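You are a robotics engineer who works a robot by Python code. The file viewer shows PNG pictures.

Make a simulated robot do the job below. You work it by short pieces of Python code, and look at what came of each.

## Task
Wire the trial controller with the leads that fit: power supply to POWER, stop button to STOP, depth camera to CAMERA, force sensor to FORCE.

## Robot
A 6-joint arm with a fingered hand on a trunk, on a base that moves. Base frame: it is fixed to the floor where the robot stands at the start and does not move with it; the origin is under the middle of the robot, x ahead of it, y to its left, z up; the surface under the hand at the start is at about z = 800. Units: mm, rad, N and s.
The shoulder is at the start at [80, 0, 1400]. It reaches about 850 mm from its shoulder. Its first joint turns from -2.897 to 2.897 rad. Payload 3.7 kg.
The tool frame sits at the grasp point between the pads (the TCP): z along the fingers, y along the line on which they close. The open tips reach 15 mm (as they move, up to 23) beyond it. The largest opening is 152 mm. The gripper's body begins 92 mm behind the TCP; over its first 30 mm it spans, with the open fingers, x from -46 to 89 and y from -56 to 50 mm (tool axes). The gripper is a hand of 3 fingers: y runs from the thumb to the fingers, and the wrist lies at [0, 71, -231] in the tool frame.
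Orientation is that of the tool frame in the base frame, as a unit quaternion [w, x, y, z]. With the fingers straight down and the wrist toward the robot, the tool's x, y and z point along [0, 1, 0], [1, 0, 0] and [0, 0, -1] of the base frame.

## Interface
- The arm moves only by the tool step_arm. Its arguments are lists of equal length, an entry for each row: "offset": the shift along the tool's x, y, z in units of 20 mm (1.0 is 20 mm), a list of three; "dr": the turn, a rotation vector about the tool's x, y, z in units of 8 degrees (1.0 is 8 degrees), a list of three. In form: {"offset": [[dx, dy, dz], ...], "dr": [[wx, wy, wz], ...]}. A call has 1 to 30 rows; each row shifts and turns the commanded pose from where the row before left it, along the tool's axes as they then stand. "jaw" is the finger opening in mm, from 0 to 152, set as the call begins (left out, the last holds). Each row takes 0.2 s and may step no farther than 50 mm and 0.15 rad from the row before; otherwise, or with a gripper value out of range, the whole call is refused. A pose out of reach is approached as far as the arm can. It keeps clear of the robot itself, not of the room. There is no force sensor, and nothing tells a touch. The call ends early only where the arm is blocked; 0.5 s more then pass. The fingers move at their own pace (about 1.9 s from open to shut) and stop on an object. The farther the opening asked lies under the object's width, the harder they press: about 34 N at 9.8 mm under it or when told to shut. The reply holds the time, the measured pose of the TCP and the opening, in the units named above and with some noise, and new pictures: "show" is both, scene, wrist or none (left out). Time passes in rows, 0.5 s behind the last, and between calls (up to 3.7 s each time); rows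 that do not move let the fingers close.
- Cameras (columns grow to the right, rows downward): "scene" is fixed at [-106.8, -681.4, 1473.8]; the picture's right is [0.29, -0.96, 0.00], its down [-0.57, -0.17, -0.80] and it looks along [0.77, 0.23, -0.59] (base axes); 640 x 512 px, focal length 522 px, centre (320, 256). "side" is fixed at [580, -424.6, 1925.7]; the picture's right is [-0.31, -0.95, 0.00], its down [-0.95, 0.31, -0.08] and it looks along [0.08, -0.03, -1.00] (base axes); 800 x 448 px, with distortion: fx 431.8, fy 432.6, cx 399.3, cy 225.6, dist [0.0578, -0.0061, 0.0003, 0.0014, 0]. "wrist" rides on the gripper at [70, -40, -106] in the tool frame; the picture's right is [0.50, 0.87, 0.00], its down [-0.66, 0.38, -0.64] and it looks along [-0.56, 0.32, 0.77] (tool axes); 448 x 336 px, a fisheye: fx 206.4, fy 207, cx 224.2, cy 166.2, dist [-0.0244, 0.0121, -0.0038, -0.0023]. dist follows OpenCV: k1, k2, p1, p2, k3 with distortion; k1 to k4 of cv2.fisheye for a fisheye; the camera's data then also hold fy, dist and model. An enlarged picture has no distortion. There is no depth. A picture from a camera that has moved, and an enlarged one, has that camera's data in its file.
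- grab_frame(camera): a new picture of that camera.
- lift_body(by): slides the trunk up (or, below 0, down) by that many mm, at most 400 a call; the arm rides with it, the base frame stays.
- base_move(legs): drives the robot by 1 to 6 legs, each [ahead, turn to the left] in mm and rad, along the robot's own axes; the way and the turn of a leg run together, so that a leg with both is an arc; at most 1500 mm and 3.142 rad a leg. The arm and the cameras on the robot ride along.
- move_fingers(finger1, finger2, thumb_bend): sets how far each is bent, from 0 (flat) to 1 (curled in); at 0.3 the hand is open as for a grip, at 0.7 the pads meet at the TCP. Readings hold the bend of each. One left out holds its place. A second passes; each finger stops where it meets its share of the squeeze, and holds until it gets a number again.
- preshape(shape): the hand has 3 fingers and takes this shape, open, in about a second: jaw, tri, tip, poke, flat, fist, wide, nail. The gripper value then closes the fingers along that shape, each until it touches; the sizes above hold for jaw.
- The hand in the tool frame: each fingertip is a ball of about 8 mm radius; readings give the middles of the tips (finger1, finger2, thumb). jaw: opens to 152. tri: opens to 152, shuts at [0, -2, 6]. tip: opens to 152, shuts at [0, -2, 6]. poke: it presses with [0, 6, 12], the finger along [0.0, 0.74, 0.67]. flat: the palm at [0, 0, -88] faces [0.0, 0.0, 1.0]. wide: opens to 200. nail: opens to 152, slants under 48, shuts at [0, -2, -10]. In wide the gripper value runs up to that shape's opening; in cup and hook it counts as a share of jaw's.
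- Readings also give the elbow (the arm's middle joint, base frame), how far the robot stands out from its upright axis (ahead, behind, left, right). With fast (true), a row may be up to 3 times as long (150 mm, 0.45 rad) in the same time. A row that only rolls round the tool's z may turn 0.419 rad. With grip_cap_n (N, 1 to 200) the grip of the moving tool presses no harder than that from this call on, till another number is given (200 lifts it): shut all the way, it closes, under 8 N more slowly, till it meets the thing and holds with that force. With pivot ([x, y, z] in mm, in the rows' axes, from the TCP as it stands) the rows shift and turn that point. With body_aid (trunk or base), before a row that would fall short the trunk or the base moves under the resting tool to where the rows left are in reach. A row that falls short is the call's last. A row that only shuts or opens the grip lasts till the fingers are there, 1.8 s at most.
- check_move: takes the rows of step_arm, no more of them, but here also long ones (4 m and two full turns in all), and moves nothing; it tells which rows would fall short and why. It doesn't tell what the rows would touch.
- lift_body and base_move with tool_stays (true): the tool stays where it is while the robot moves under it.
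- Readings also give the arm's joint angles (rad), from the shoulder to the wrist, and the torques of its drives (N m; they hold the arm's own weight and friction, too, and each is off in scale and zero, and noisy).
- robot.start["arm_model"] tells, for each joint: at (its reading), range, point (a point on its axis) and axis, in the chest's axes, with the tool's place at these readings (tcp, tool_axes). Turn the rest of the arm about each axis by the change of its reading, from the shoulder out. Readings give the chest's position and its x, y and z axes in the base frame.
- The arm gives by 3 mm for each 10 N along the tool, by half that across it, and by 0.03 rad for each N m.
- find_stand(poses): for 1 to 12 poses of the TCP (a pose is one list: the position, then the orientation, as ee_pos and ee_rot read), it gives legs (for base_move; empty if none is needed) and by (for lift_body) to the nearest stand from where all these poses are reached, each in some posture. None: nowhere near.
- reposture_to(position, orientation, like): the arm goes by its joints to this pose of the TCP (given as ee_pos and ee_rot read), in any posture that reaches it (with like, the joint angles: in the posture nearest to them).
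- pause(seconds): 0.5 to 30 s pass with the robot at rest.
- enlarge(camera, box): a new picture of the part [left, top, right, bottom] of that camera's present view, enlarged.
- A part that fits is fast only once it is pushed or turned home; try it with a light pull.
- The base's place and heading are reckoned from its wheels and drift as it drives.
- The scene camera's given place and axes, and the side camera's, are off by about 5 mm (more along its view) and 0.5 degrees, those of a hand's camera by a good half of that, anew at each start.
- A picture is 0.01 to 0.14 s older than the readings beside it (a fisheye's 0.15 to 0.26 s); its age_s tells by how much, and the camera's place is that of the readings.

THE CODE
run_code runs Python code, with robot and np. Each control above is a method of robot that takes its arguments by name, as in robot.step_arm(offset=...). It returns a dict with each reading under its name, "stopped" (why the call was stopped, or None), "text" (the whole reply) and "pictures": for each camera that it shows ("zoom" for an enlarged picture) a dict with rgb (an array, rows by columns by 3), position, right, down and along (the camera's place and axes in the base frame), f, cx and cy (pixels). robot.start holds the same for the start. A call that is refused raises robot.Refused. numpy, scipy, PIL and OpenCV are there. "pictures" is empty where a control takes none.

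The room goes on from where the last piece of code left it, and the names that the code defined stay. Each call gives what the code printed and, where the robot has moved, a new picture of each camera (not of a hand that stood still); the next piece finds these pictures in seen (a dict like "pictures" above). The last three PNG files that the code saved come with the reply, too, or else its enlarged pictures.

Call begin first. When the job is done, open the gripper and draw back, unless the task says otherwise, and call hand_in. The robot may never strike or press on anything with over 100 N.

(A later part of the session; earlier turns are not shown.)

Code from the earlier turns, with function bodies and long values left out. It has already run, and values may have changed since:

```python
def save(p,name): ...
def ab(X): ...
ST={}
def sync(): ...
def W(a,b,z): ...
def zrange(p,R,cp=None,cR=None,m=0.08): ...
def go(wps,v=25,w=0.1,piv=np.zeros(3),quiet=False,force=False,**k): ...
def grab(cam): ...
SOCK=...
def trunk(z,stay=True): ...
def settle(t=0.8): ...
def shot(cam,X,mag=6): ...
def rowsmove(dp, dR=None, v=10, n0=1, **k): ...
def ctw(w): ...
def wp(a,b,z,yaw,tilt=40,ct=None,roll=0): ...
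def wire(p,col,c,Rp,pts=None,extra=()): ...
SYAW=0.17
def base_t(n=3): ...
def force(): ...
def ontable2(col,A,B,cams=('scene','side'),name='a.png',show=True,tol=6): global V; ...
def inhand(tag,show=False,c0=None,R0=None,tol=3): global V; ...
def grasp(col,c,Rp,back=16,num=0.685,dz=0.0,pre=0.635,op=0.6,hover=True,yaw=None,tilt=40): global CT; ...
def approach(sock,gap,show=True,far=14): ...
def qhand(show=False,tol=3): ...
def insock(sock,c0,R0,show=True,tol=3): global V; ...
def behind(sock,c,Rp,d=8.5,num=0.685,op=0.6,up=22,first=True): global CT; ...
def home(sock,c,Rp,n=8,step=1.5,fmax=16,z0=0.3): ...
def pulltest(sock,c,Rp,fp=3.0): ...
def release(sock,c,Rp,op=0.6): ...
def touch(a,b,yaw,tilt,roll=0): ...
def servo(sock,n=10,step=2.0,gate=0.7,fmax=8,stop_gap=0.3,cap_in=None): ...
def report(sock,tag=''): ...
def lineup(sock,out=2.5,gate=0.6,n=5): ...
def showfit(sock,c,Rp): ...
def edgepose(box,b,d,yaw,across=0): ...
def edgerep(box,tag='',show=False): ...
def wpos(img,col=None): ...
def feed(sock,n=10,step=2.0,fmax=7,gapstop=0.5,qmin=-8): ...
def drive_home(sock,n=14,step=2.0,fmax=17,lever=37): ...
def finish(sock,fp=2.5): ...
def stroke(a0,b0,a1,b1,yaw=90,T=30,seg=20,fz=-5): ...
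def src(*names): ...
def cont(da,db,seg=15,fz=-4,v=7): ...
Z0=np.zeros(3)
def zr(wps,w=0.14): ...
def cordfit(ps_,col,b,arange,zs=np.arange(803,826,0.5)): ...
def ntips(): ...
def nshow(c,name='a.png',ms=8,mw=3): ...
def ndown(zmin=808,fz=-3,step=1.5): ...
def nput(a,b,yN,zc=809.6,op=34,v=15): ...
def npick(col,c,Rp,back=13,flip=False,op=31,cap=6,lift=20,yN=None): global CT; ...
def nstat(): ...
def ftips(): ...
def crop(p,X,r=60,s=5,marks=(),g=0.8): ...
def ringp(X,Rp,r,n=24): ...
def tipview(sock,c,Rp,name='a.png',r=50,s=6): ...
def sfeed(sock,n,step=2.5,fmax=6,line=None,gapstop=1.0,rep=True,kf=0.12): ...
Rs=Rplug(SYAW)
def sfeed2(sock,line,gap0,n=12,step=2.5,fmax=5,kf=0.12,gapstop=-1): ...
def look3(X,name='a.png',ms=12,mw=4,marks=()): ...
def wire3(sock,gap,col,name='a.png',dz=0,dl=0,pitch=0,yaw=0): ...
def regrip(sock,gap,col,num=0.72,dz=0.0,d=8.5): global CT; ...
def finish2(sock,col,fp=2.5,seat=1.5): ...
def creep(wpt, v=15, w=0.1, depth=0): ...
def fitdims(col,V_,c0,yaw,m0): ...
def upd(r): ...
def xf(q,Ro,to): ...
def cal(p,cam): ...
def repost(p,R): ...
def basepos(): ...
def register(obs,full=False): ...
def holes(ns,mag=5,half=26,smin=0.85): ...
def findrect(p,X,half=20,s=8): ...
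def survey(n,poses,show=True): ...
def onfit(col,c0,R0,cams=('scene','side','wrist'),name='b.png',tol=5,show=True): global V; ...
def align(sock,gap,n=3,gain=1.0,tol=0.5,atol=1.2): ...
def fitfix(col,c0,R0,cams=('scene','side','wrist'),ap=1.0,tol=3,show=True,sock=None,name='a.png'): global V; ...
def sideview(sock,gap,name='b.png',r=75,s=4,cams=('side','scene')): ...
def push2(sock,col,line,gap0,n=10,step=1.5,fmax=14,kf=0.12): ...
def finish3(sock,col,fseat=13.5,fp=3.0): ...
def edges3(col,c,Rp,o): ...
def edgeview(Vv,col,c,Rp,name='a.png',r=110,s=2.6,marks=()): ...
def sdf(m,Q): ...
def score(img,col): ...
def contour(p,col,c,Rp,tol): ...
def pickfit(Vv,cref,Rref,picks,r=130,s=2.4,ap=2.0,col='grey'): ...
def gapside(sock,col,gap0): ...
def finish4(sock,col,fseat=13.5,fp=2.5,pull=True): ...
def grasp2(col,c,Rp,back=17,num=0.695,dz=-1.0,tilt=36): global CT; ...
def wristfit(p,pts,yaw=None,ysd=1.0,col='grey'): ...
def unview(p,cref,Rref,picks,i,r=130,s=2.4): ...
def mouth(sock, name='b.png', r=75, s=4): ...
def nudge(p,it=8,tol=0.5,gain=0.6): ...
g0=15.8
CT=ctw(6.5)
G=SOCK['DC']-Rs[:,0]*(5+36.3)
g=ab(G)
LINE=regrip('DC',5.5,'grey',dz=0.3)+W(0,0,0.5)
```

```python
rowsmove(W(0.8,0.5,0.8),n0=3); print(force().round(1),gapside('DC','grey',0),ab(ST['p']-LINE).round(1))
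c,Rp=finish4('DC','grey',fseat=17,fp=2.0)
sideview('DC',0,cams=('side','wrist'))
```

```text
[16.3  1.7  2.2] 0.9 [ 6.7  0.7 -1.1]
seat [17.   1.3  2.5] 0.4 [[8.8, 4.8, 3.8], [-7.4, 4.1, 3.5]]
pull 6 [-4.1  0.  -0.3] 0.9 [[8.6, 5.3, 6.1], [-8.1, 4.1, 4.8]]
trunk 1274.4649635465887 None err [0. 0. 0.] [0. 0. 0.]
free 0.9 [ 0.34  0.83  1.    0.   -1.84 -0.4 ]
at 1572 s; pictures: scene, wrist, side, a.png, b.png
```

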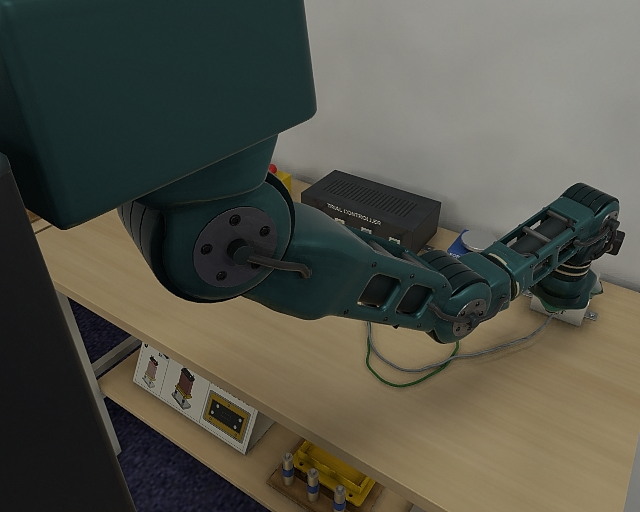

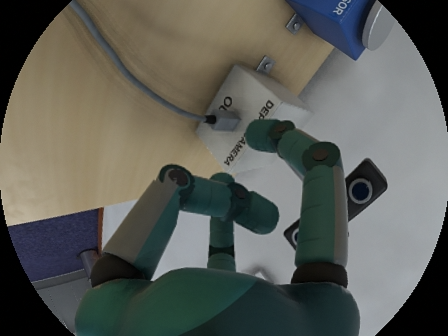

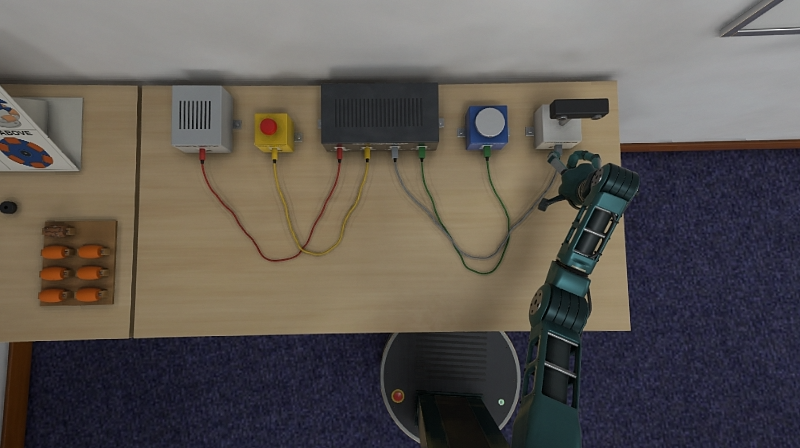

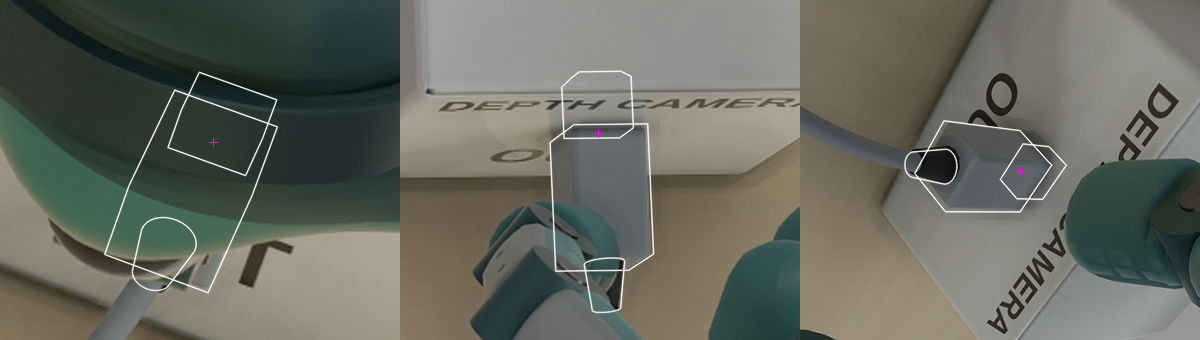

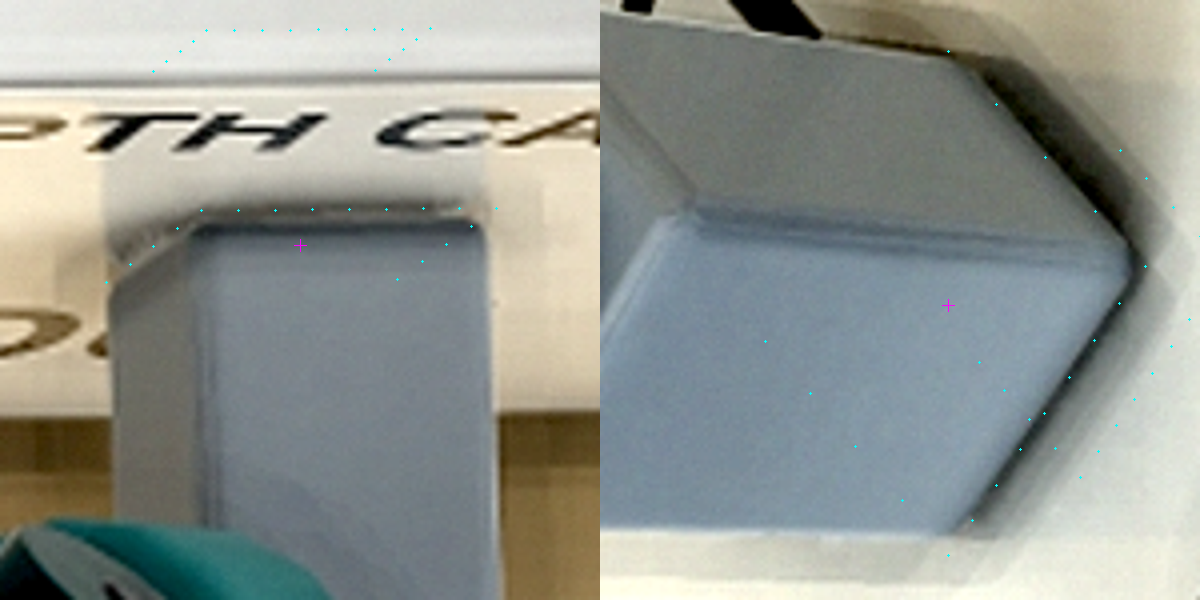

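```python
def reseat(sock,col):
    global CT
    CT=ctw(6.5); G=SOCK[sock]-Rs[:,0]*(0.6+36.3); g=ab(G)
    creep(wp(g[0]-3,g[1],g[2]+30,SYAW,40),v=15); creep(wp(g[0]-2,g[1],g[2]+2,SYAW,40),v=6); settle(0.5)
    zr_=zrange(*wp(g[0]+4,g[1],g[2],SYAW,40),m=0.08); zt=np.clip(ST['cp'][2],zr_[0]+15,zr_[1]-40)
    if abs(zt-ST['cp'][2])>8: trunk(zt); sync(); settle(0.5)
    print('before',gapside(sock,col,0)); regrip(sock,0.6,col,dz=0.8)
    for i in range(12):
        F=force()
        if F[0]>14: break
        rowsmove(Rs@np.r_[1.8,np.clip(-0.1*F[1],-.4,.4),np.clip(-0.1*F[2],-.4,.4)],n0=2)
    print('pushed',force().round(1),gapside(sock,col,0),ST['q'])
    for i in range(6):
        if force()[0]<6: break
        rowsmove(-Rs[:,0]*2,n0=2)
    upd(robot.move_fingers(finger1=0.6,finger2=0.6)); sync(); rowsmove(W(-6,0,0),v=6,n0=1); trunk(ST['cp'][2]+50,stay=False); print(sock,'free',gapside(sock,col,0))
reseat('DC','grey')
sideview('DC',0,cams=('side','wrist'))
```

```text
at [ 921.93 -638.43  871.87] err [-0.91 -0.39  1.51] [-0.07 -0.09 -0.08] q [ 0.34  0.83  0.95  0.   -1.78 -0.4 ] chest z 1274.464871303644
at [ 924.6  -636.97  841.67] err [ 0.76  1.07 -0.69] [-0.07 -0.09 -0.08] q [ 0.34  0.84  0.82  0.   -1.66 -0.4 ] chest z 1274.464871303644
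before 0.8
fine 3 [ 2.   -0.83 -1.29] [-0.01  0.   -0.06] q [ 0.34  0.85  0.79  0.   -1.65 -0.4 ]
[[7.3, 5.1, 5.7], [-8.2, 5.2, 6.3]] [-0.95 -0.14 -0.66]
pushed [17.2  1.2  1. ] 0.9 [ 0.33  0.91  0.68 -0.   -1.6  -0.4 ]
trunk 1327.9644979873772 None err [0. 0. 0.] [0. 0. 0.]
DC free 0.4
at 1593 s; pictures: scene, wrist, side, b.png
```

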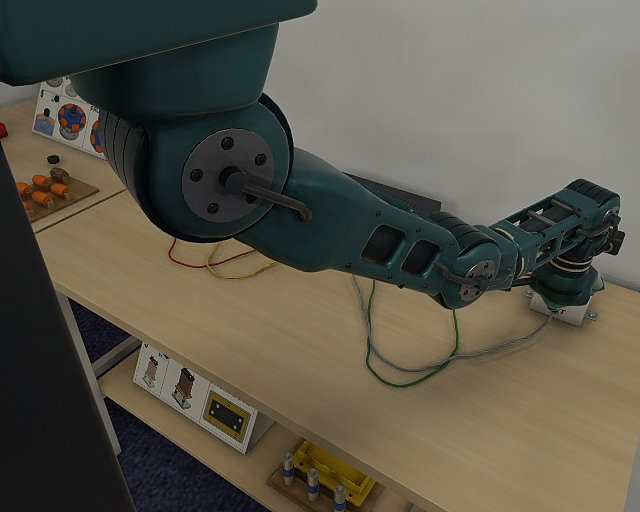

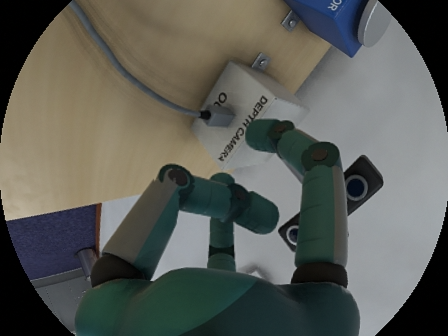

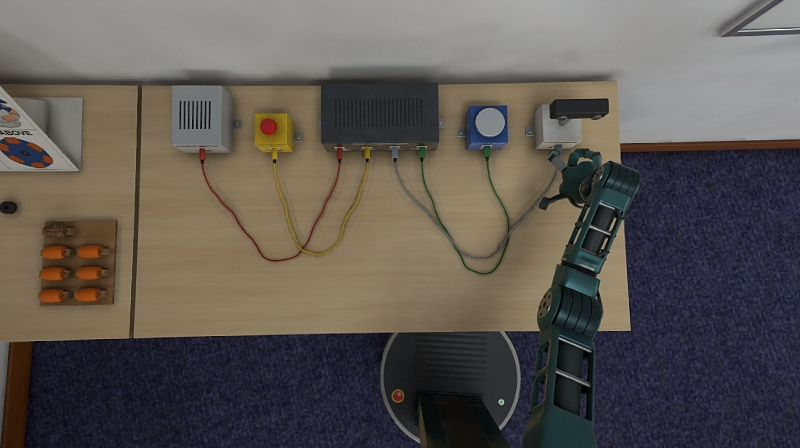

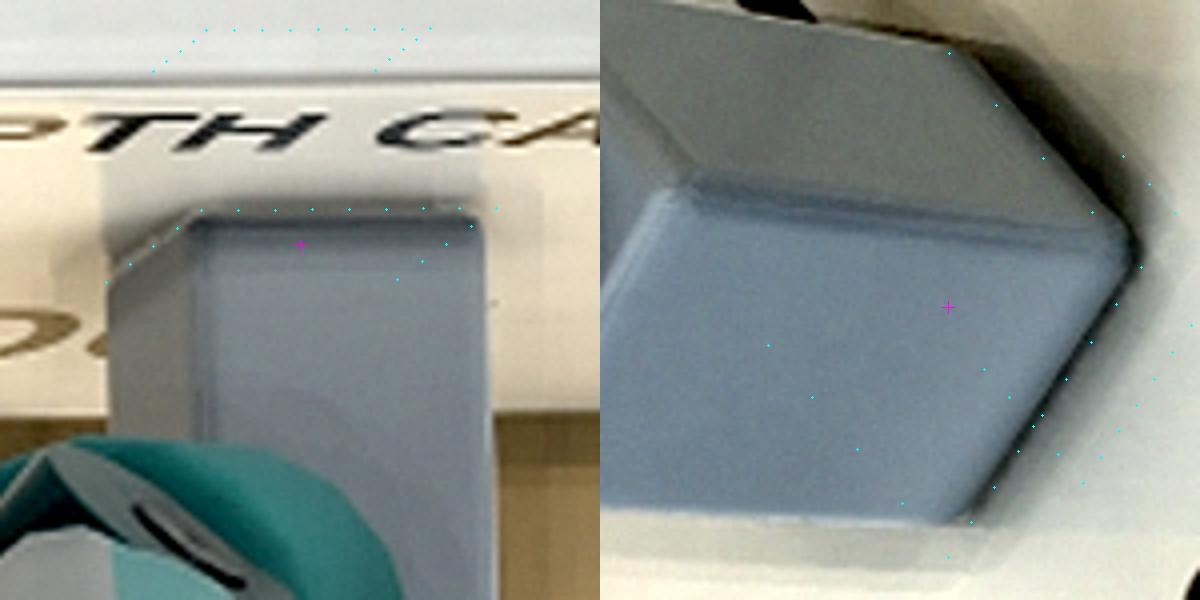

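```python
creep(wp(890,-620,905,0,40),v=15); creep(wp(890,-460,905,0,40),v=25); creep(wp(895,-295,900,0,40),v=25)
reseat('FORCE','green')
creep(wp(915,-225,892,0,40),v=15)
reseat('CAM','grey')
```

```text
at [ 879.36 -620.69  903.65] err [ 0.48 -0.69  1.72] [0.02 0.11 0.22] q [ 0.34  0.65  1.23 -0.   -1.89 -0.4 ] chest z 1327.964248694159
trunk 1357.9645727114998 None err [ 1.6   1.56 -0.9 ] [-0.12 -0.05 -0.14]
at [ 877.6  -463.78  903.89] err [-1.28 -3.78  1.96] [-0.1   0.06  0.08] q [ 0.02  0.5   1.39 -0.   -1.9  -0.08] chest z 1357.8649840731553
trunk 1371.9646629062538 None err [-0.  -0.  -0.3] [0. 0. 0.]
at [ 885.15 -293.38  898.02] err [1.28 1.62 1.09] [-0.03  0.07 -0.58] q [-0.34  0.58  1.17  0.   -1.76  0.29] chest z 1371.8642192411662
at [ 922.84 -294.62  868.42] err [ 0.91 -1.54 -1.86] [ 0.17 -0.23  0.25] q [-0.32  0.73  0.78  0.   -1.5   0.25] chest z 1371.8646280686814
trunk 1350.6649976176031 None err [ 0.41  0.34 -0.2 ] [0. 0. 0.]
at [ 922.71 -294.58  842.72] err [-0.21 -1.51  0.44] [-0.19  0.05 -0.3 ] q [-0.33  0.75  0.72  0.   -1.48  0.26] chest z 1350.764997567487
trunk 1332.16604391767 None err [-1.18 -0.14  0.24] [-0.19  0.05 -0.3 ]
before 0.1
fine 3 [-0.97 -0.48 -0.56] [-0.16  0.16 -0.19] q [-0.32  0.74  0.8   0.   -1.54  0.26]
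[[7.1, 4.7, 6.1], [-7.9, 5.1, 5.6]] [-0.    0.16 -1.46]
pushed [16.2  0.6 -0.2] 0.2 [-0.32  0.79  0.71  0.   -1.51  0.25]
trunk 1376.564403855628 None err [0. 0. 0.] [0. 0. 0.]
FORCE free -0.3
at [ 902.61 -223.58  890.25] err [-1.27  1.42  1.32] [ 0.13 -0.19 -0.21] q [-0.46  0.75  0.81  0.   -1.55  0.4 ] chest z 1376.5640573514172
trunk 1344.7647114254921 None err [-0.32 -0.63 -0.2 ] [-0.    0.13  0.2 ]
at [ 921.53 -222.66  870.05] err [-0.11  0.48 -0.29] [-0.18  0.31 -0.2 ] q [-0.45  0.85  0.64  0.   -1.5   0.39] chest z 1344.7644870838662
trunk 1308.8651108090328 None err [ 0.55 -1.4   0.3 ] [0.06 0.09 0.02]
at [ 921.11 -223.35  841.55] err [-1.52 -0.21 -0.79] [ 0.13 -0.05 -0.18] q [-0.45  0.83  0.7   0.   -1.54  0.39] chest z 1308.8651083250088
trunk 1290.4644445214738 None err [-1.36  0.26 -0.49] [ 0.13 -0.05 -0.18]
before 0.5
fine 3 [-0.04  0.07  0.01] [-0.39 -0.14  0.31] q [-0.45  0.83  0.78 -0.01 -1.61  0.38]
[[9.3, 4.8, 6.5], [-7.8, 5.2, 6.0]] [-1.88  0.24 -0.06]
pushed [14.6  1.2  1.6] 0.7 [-0.45  0.88  0.67 -0.01 -1.56  0.38]
trunk 1337.2652835460042 None err [0. 0. 0.] [0. 0. 0.]
CAM free 0.3
at 1648 s; pictures: scene, wrist, side, 4036_zoom.png, 4052_zoom.png, 4061_zoom.png
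```

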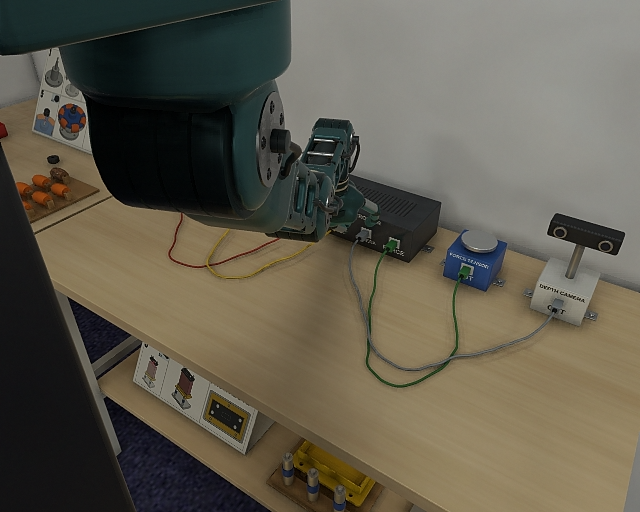

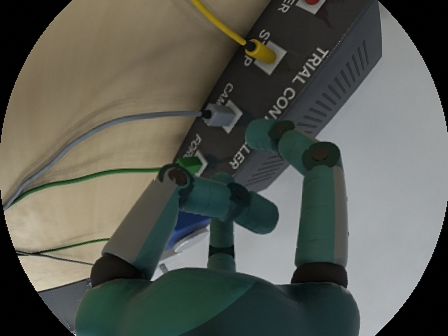

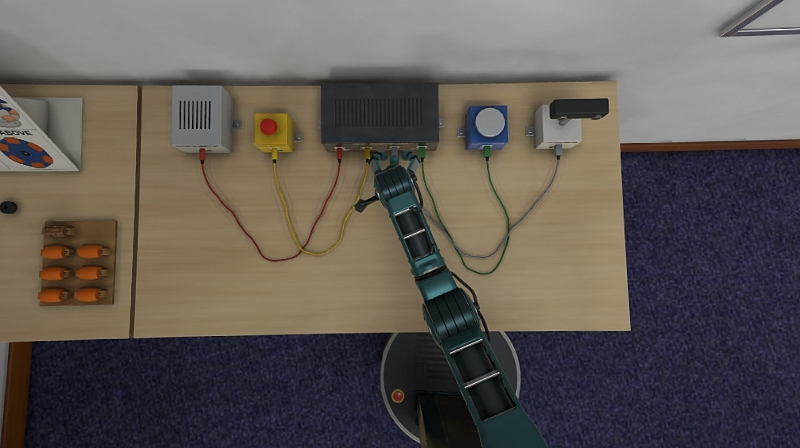

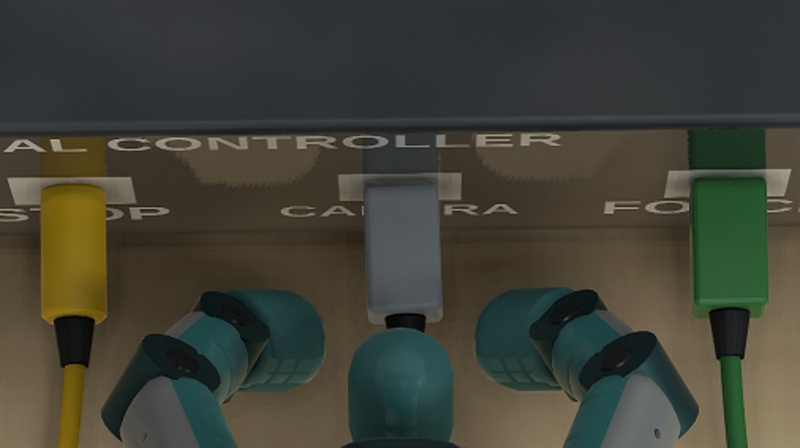

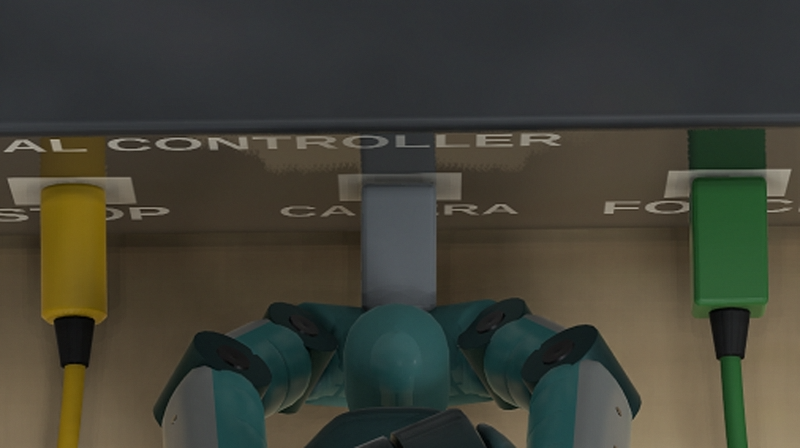

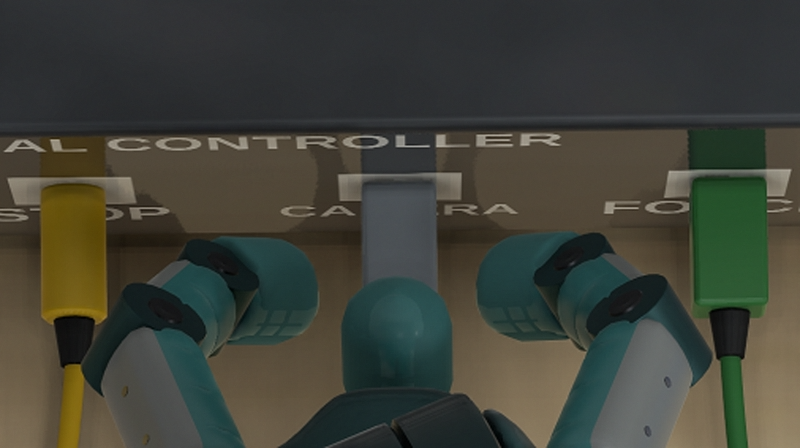

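```python
creep(wp(880,-225,925,0,40),v=15); creep(wp(760,-225,950,0,45),v=25)
upd(robot.preshape(shape='jaw')); sync(); rowsmove(Z0,n0=2,jaw=140)
creep(wp(660,-200,975,10,55),v=25); settle(3.0)
print(ab(ST['p']),ST['r']['finger_gap'])
COLS=dict(PS='red',POWER='red',SB='yellow',STOP='yellow',CAM='grey',DC='grey',FORCE='green',FS='green'); rows={}
for cam in('side','scene'):
    ims=[]
    for n,col in COLS.items():
        p=shot(cam,SOCK[n]-Rs[:,0]*12,12); im=wire(p,col,SOCK[n].copy(),Rs); ims.append(im[20:330,90:310])
    rows[cam]=np.hstack(ims)
save(np.vstack([rows['side'],rows['scene']]),'a.png')
S0=robot.start['pictures']; now=grab('side')
save(np.vstack([S0['side']['rgb'],now['rgb']]),'b.png')
z=shot('scene',W(980,-200,850),2.0); save(z,'c.png')
```

```text
trunk 1359.8644171930468 None err [-0.37  0.83  1.3 ] [0. 0. 0.]
at [ 868.34 -225.12  921.76] err [-0.53 -0.12 -0.17] [ 0.11  0.1  -0.02] q [-0.49  0.62  1.24  0.   -1.86  0.43] chest z 1359.76432003217
trunk 1420.265239465706 None err [ 0.22 -0.03 -0.4 ] [ 0.02 -0.15  0.01]
at [ 749.13 -223.55  945.26] err [-0.05  1.45 -0.72] [-0.09  0.05 -0.39] q [-0.65  0.23  1.72 -0.05 -1.87  0.58] chest z 1419.2632781361378
at [ 650.77 -203.18  969.04] err [ 0.57 -1.46 -0.12] [ 0.2  -0.37  0.15] q [-0.91 -0.07  2.09 -0.17 -1.81  0.62] chest z 1419.8649530012397
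[ 650.42 -203.4   968.94] 140.3
at 1660 s; pictures: scene, wrist, side, a.png, b.png, c.png
```

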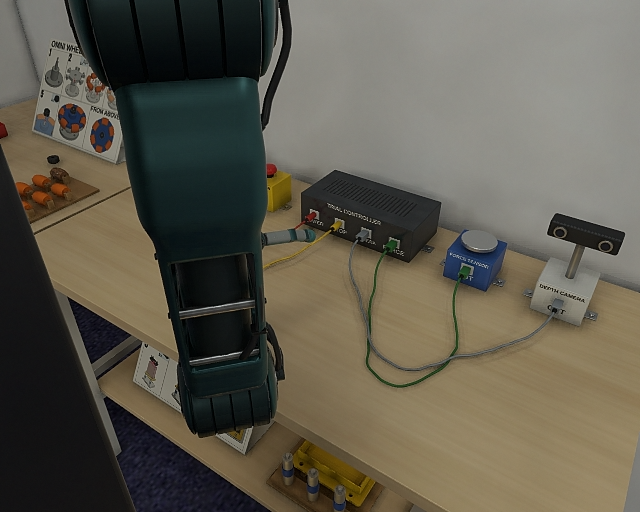

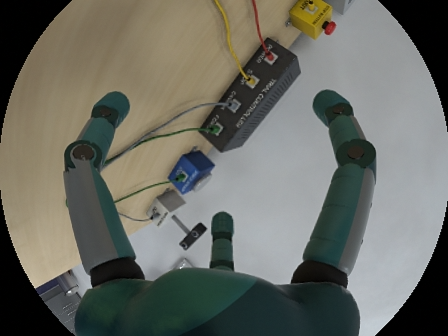

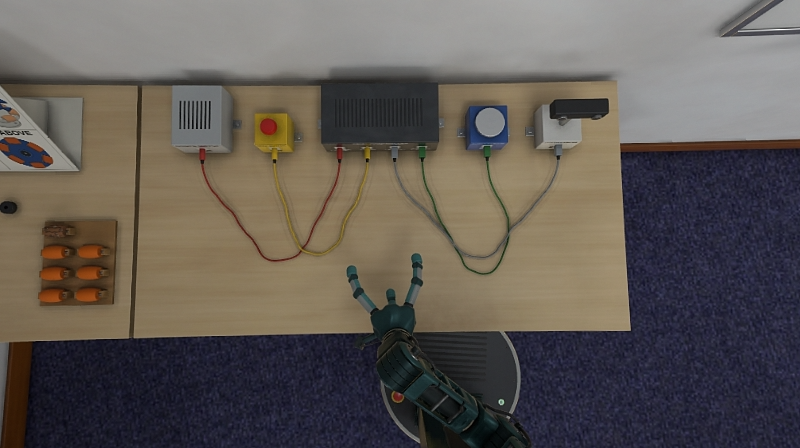

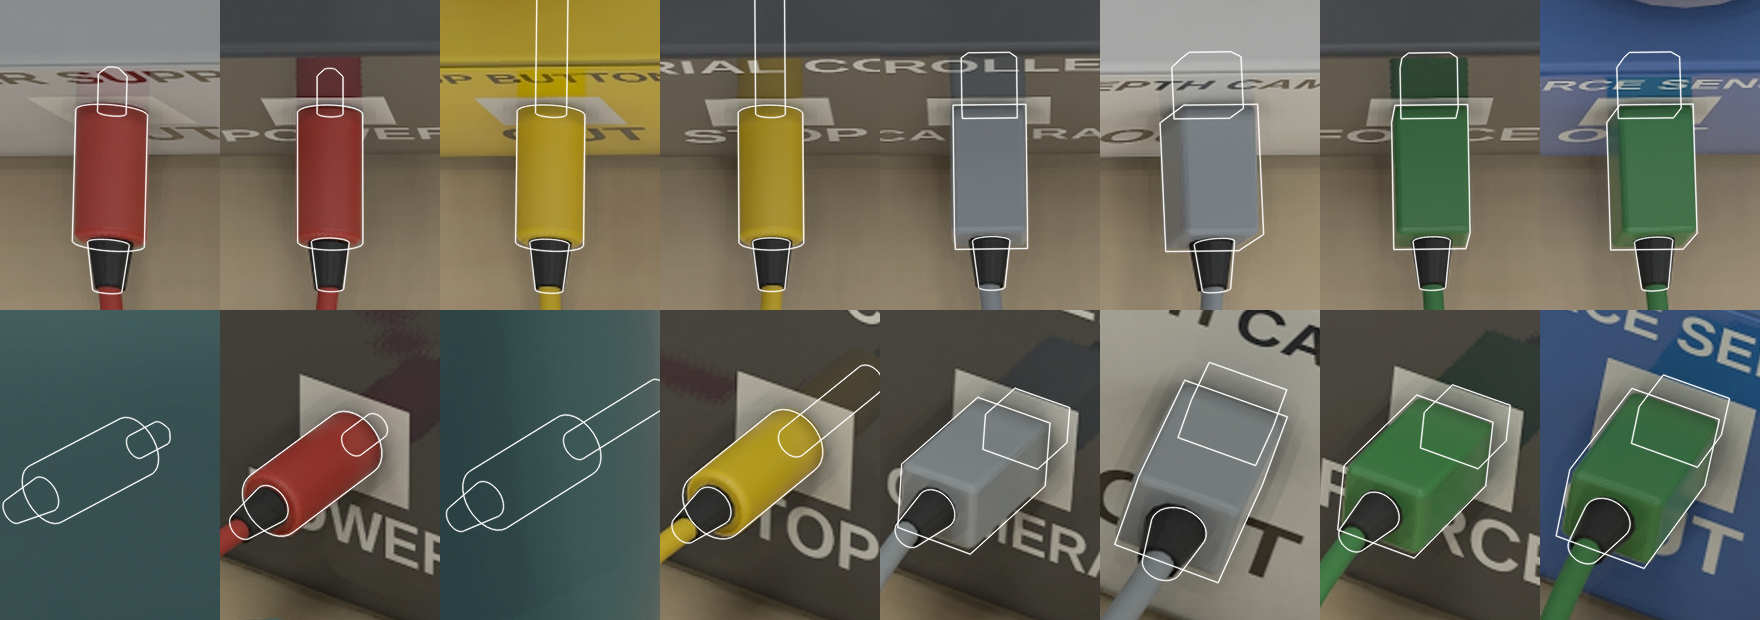

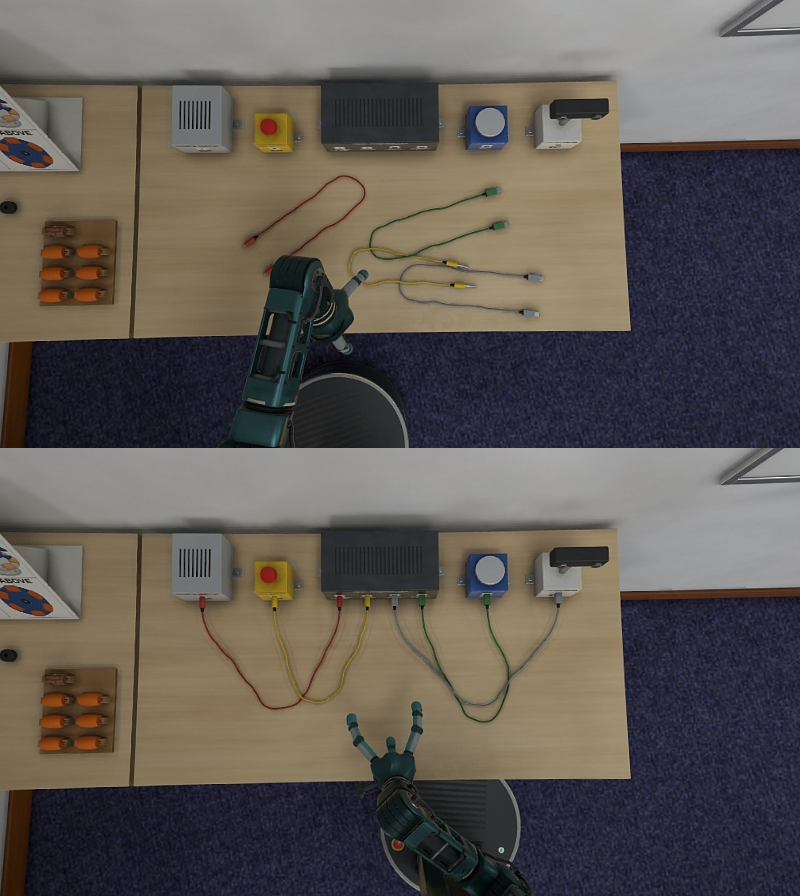

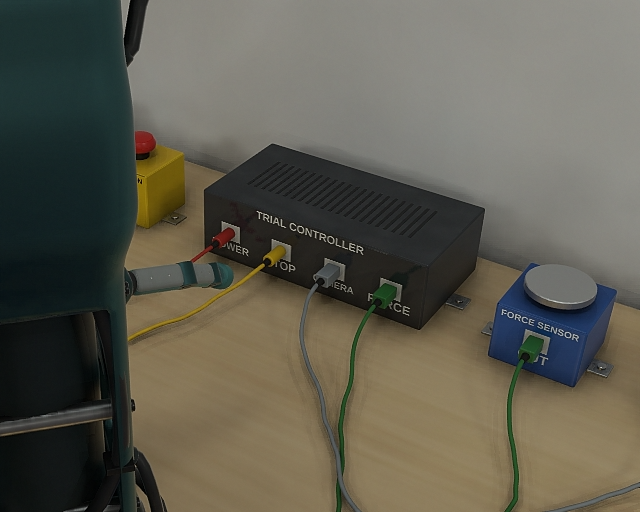

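Request:
hand_in()

```text
Handed in.
```

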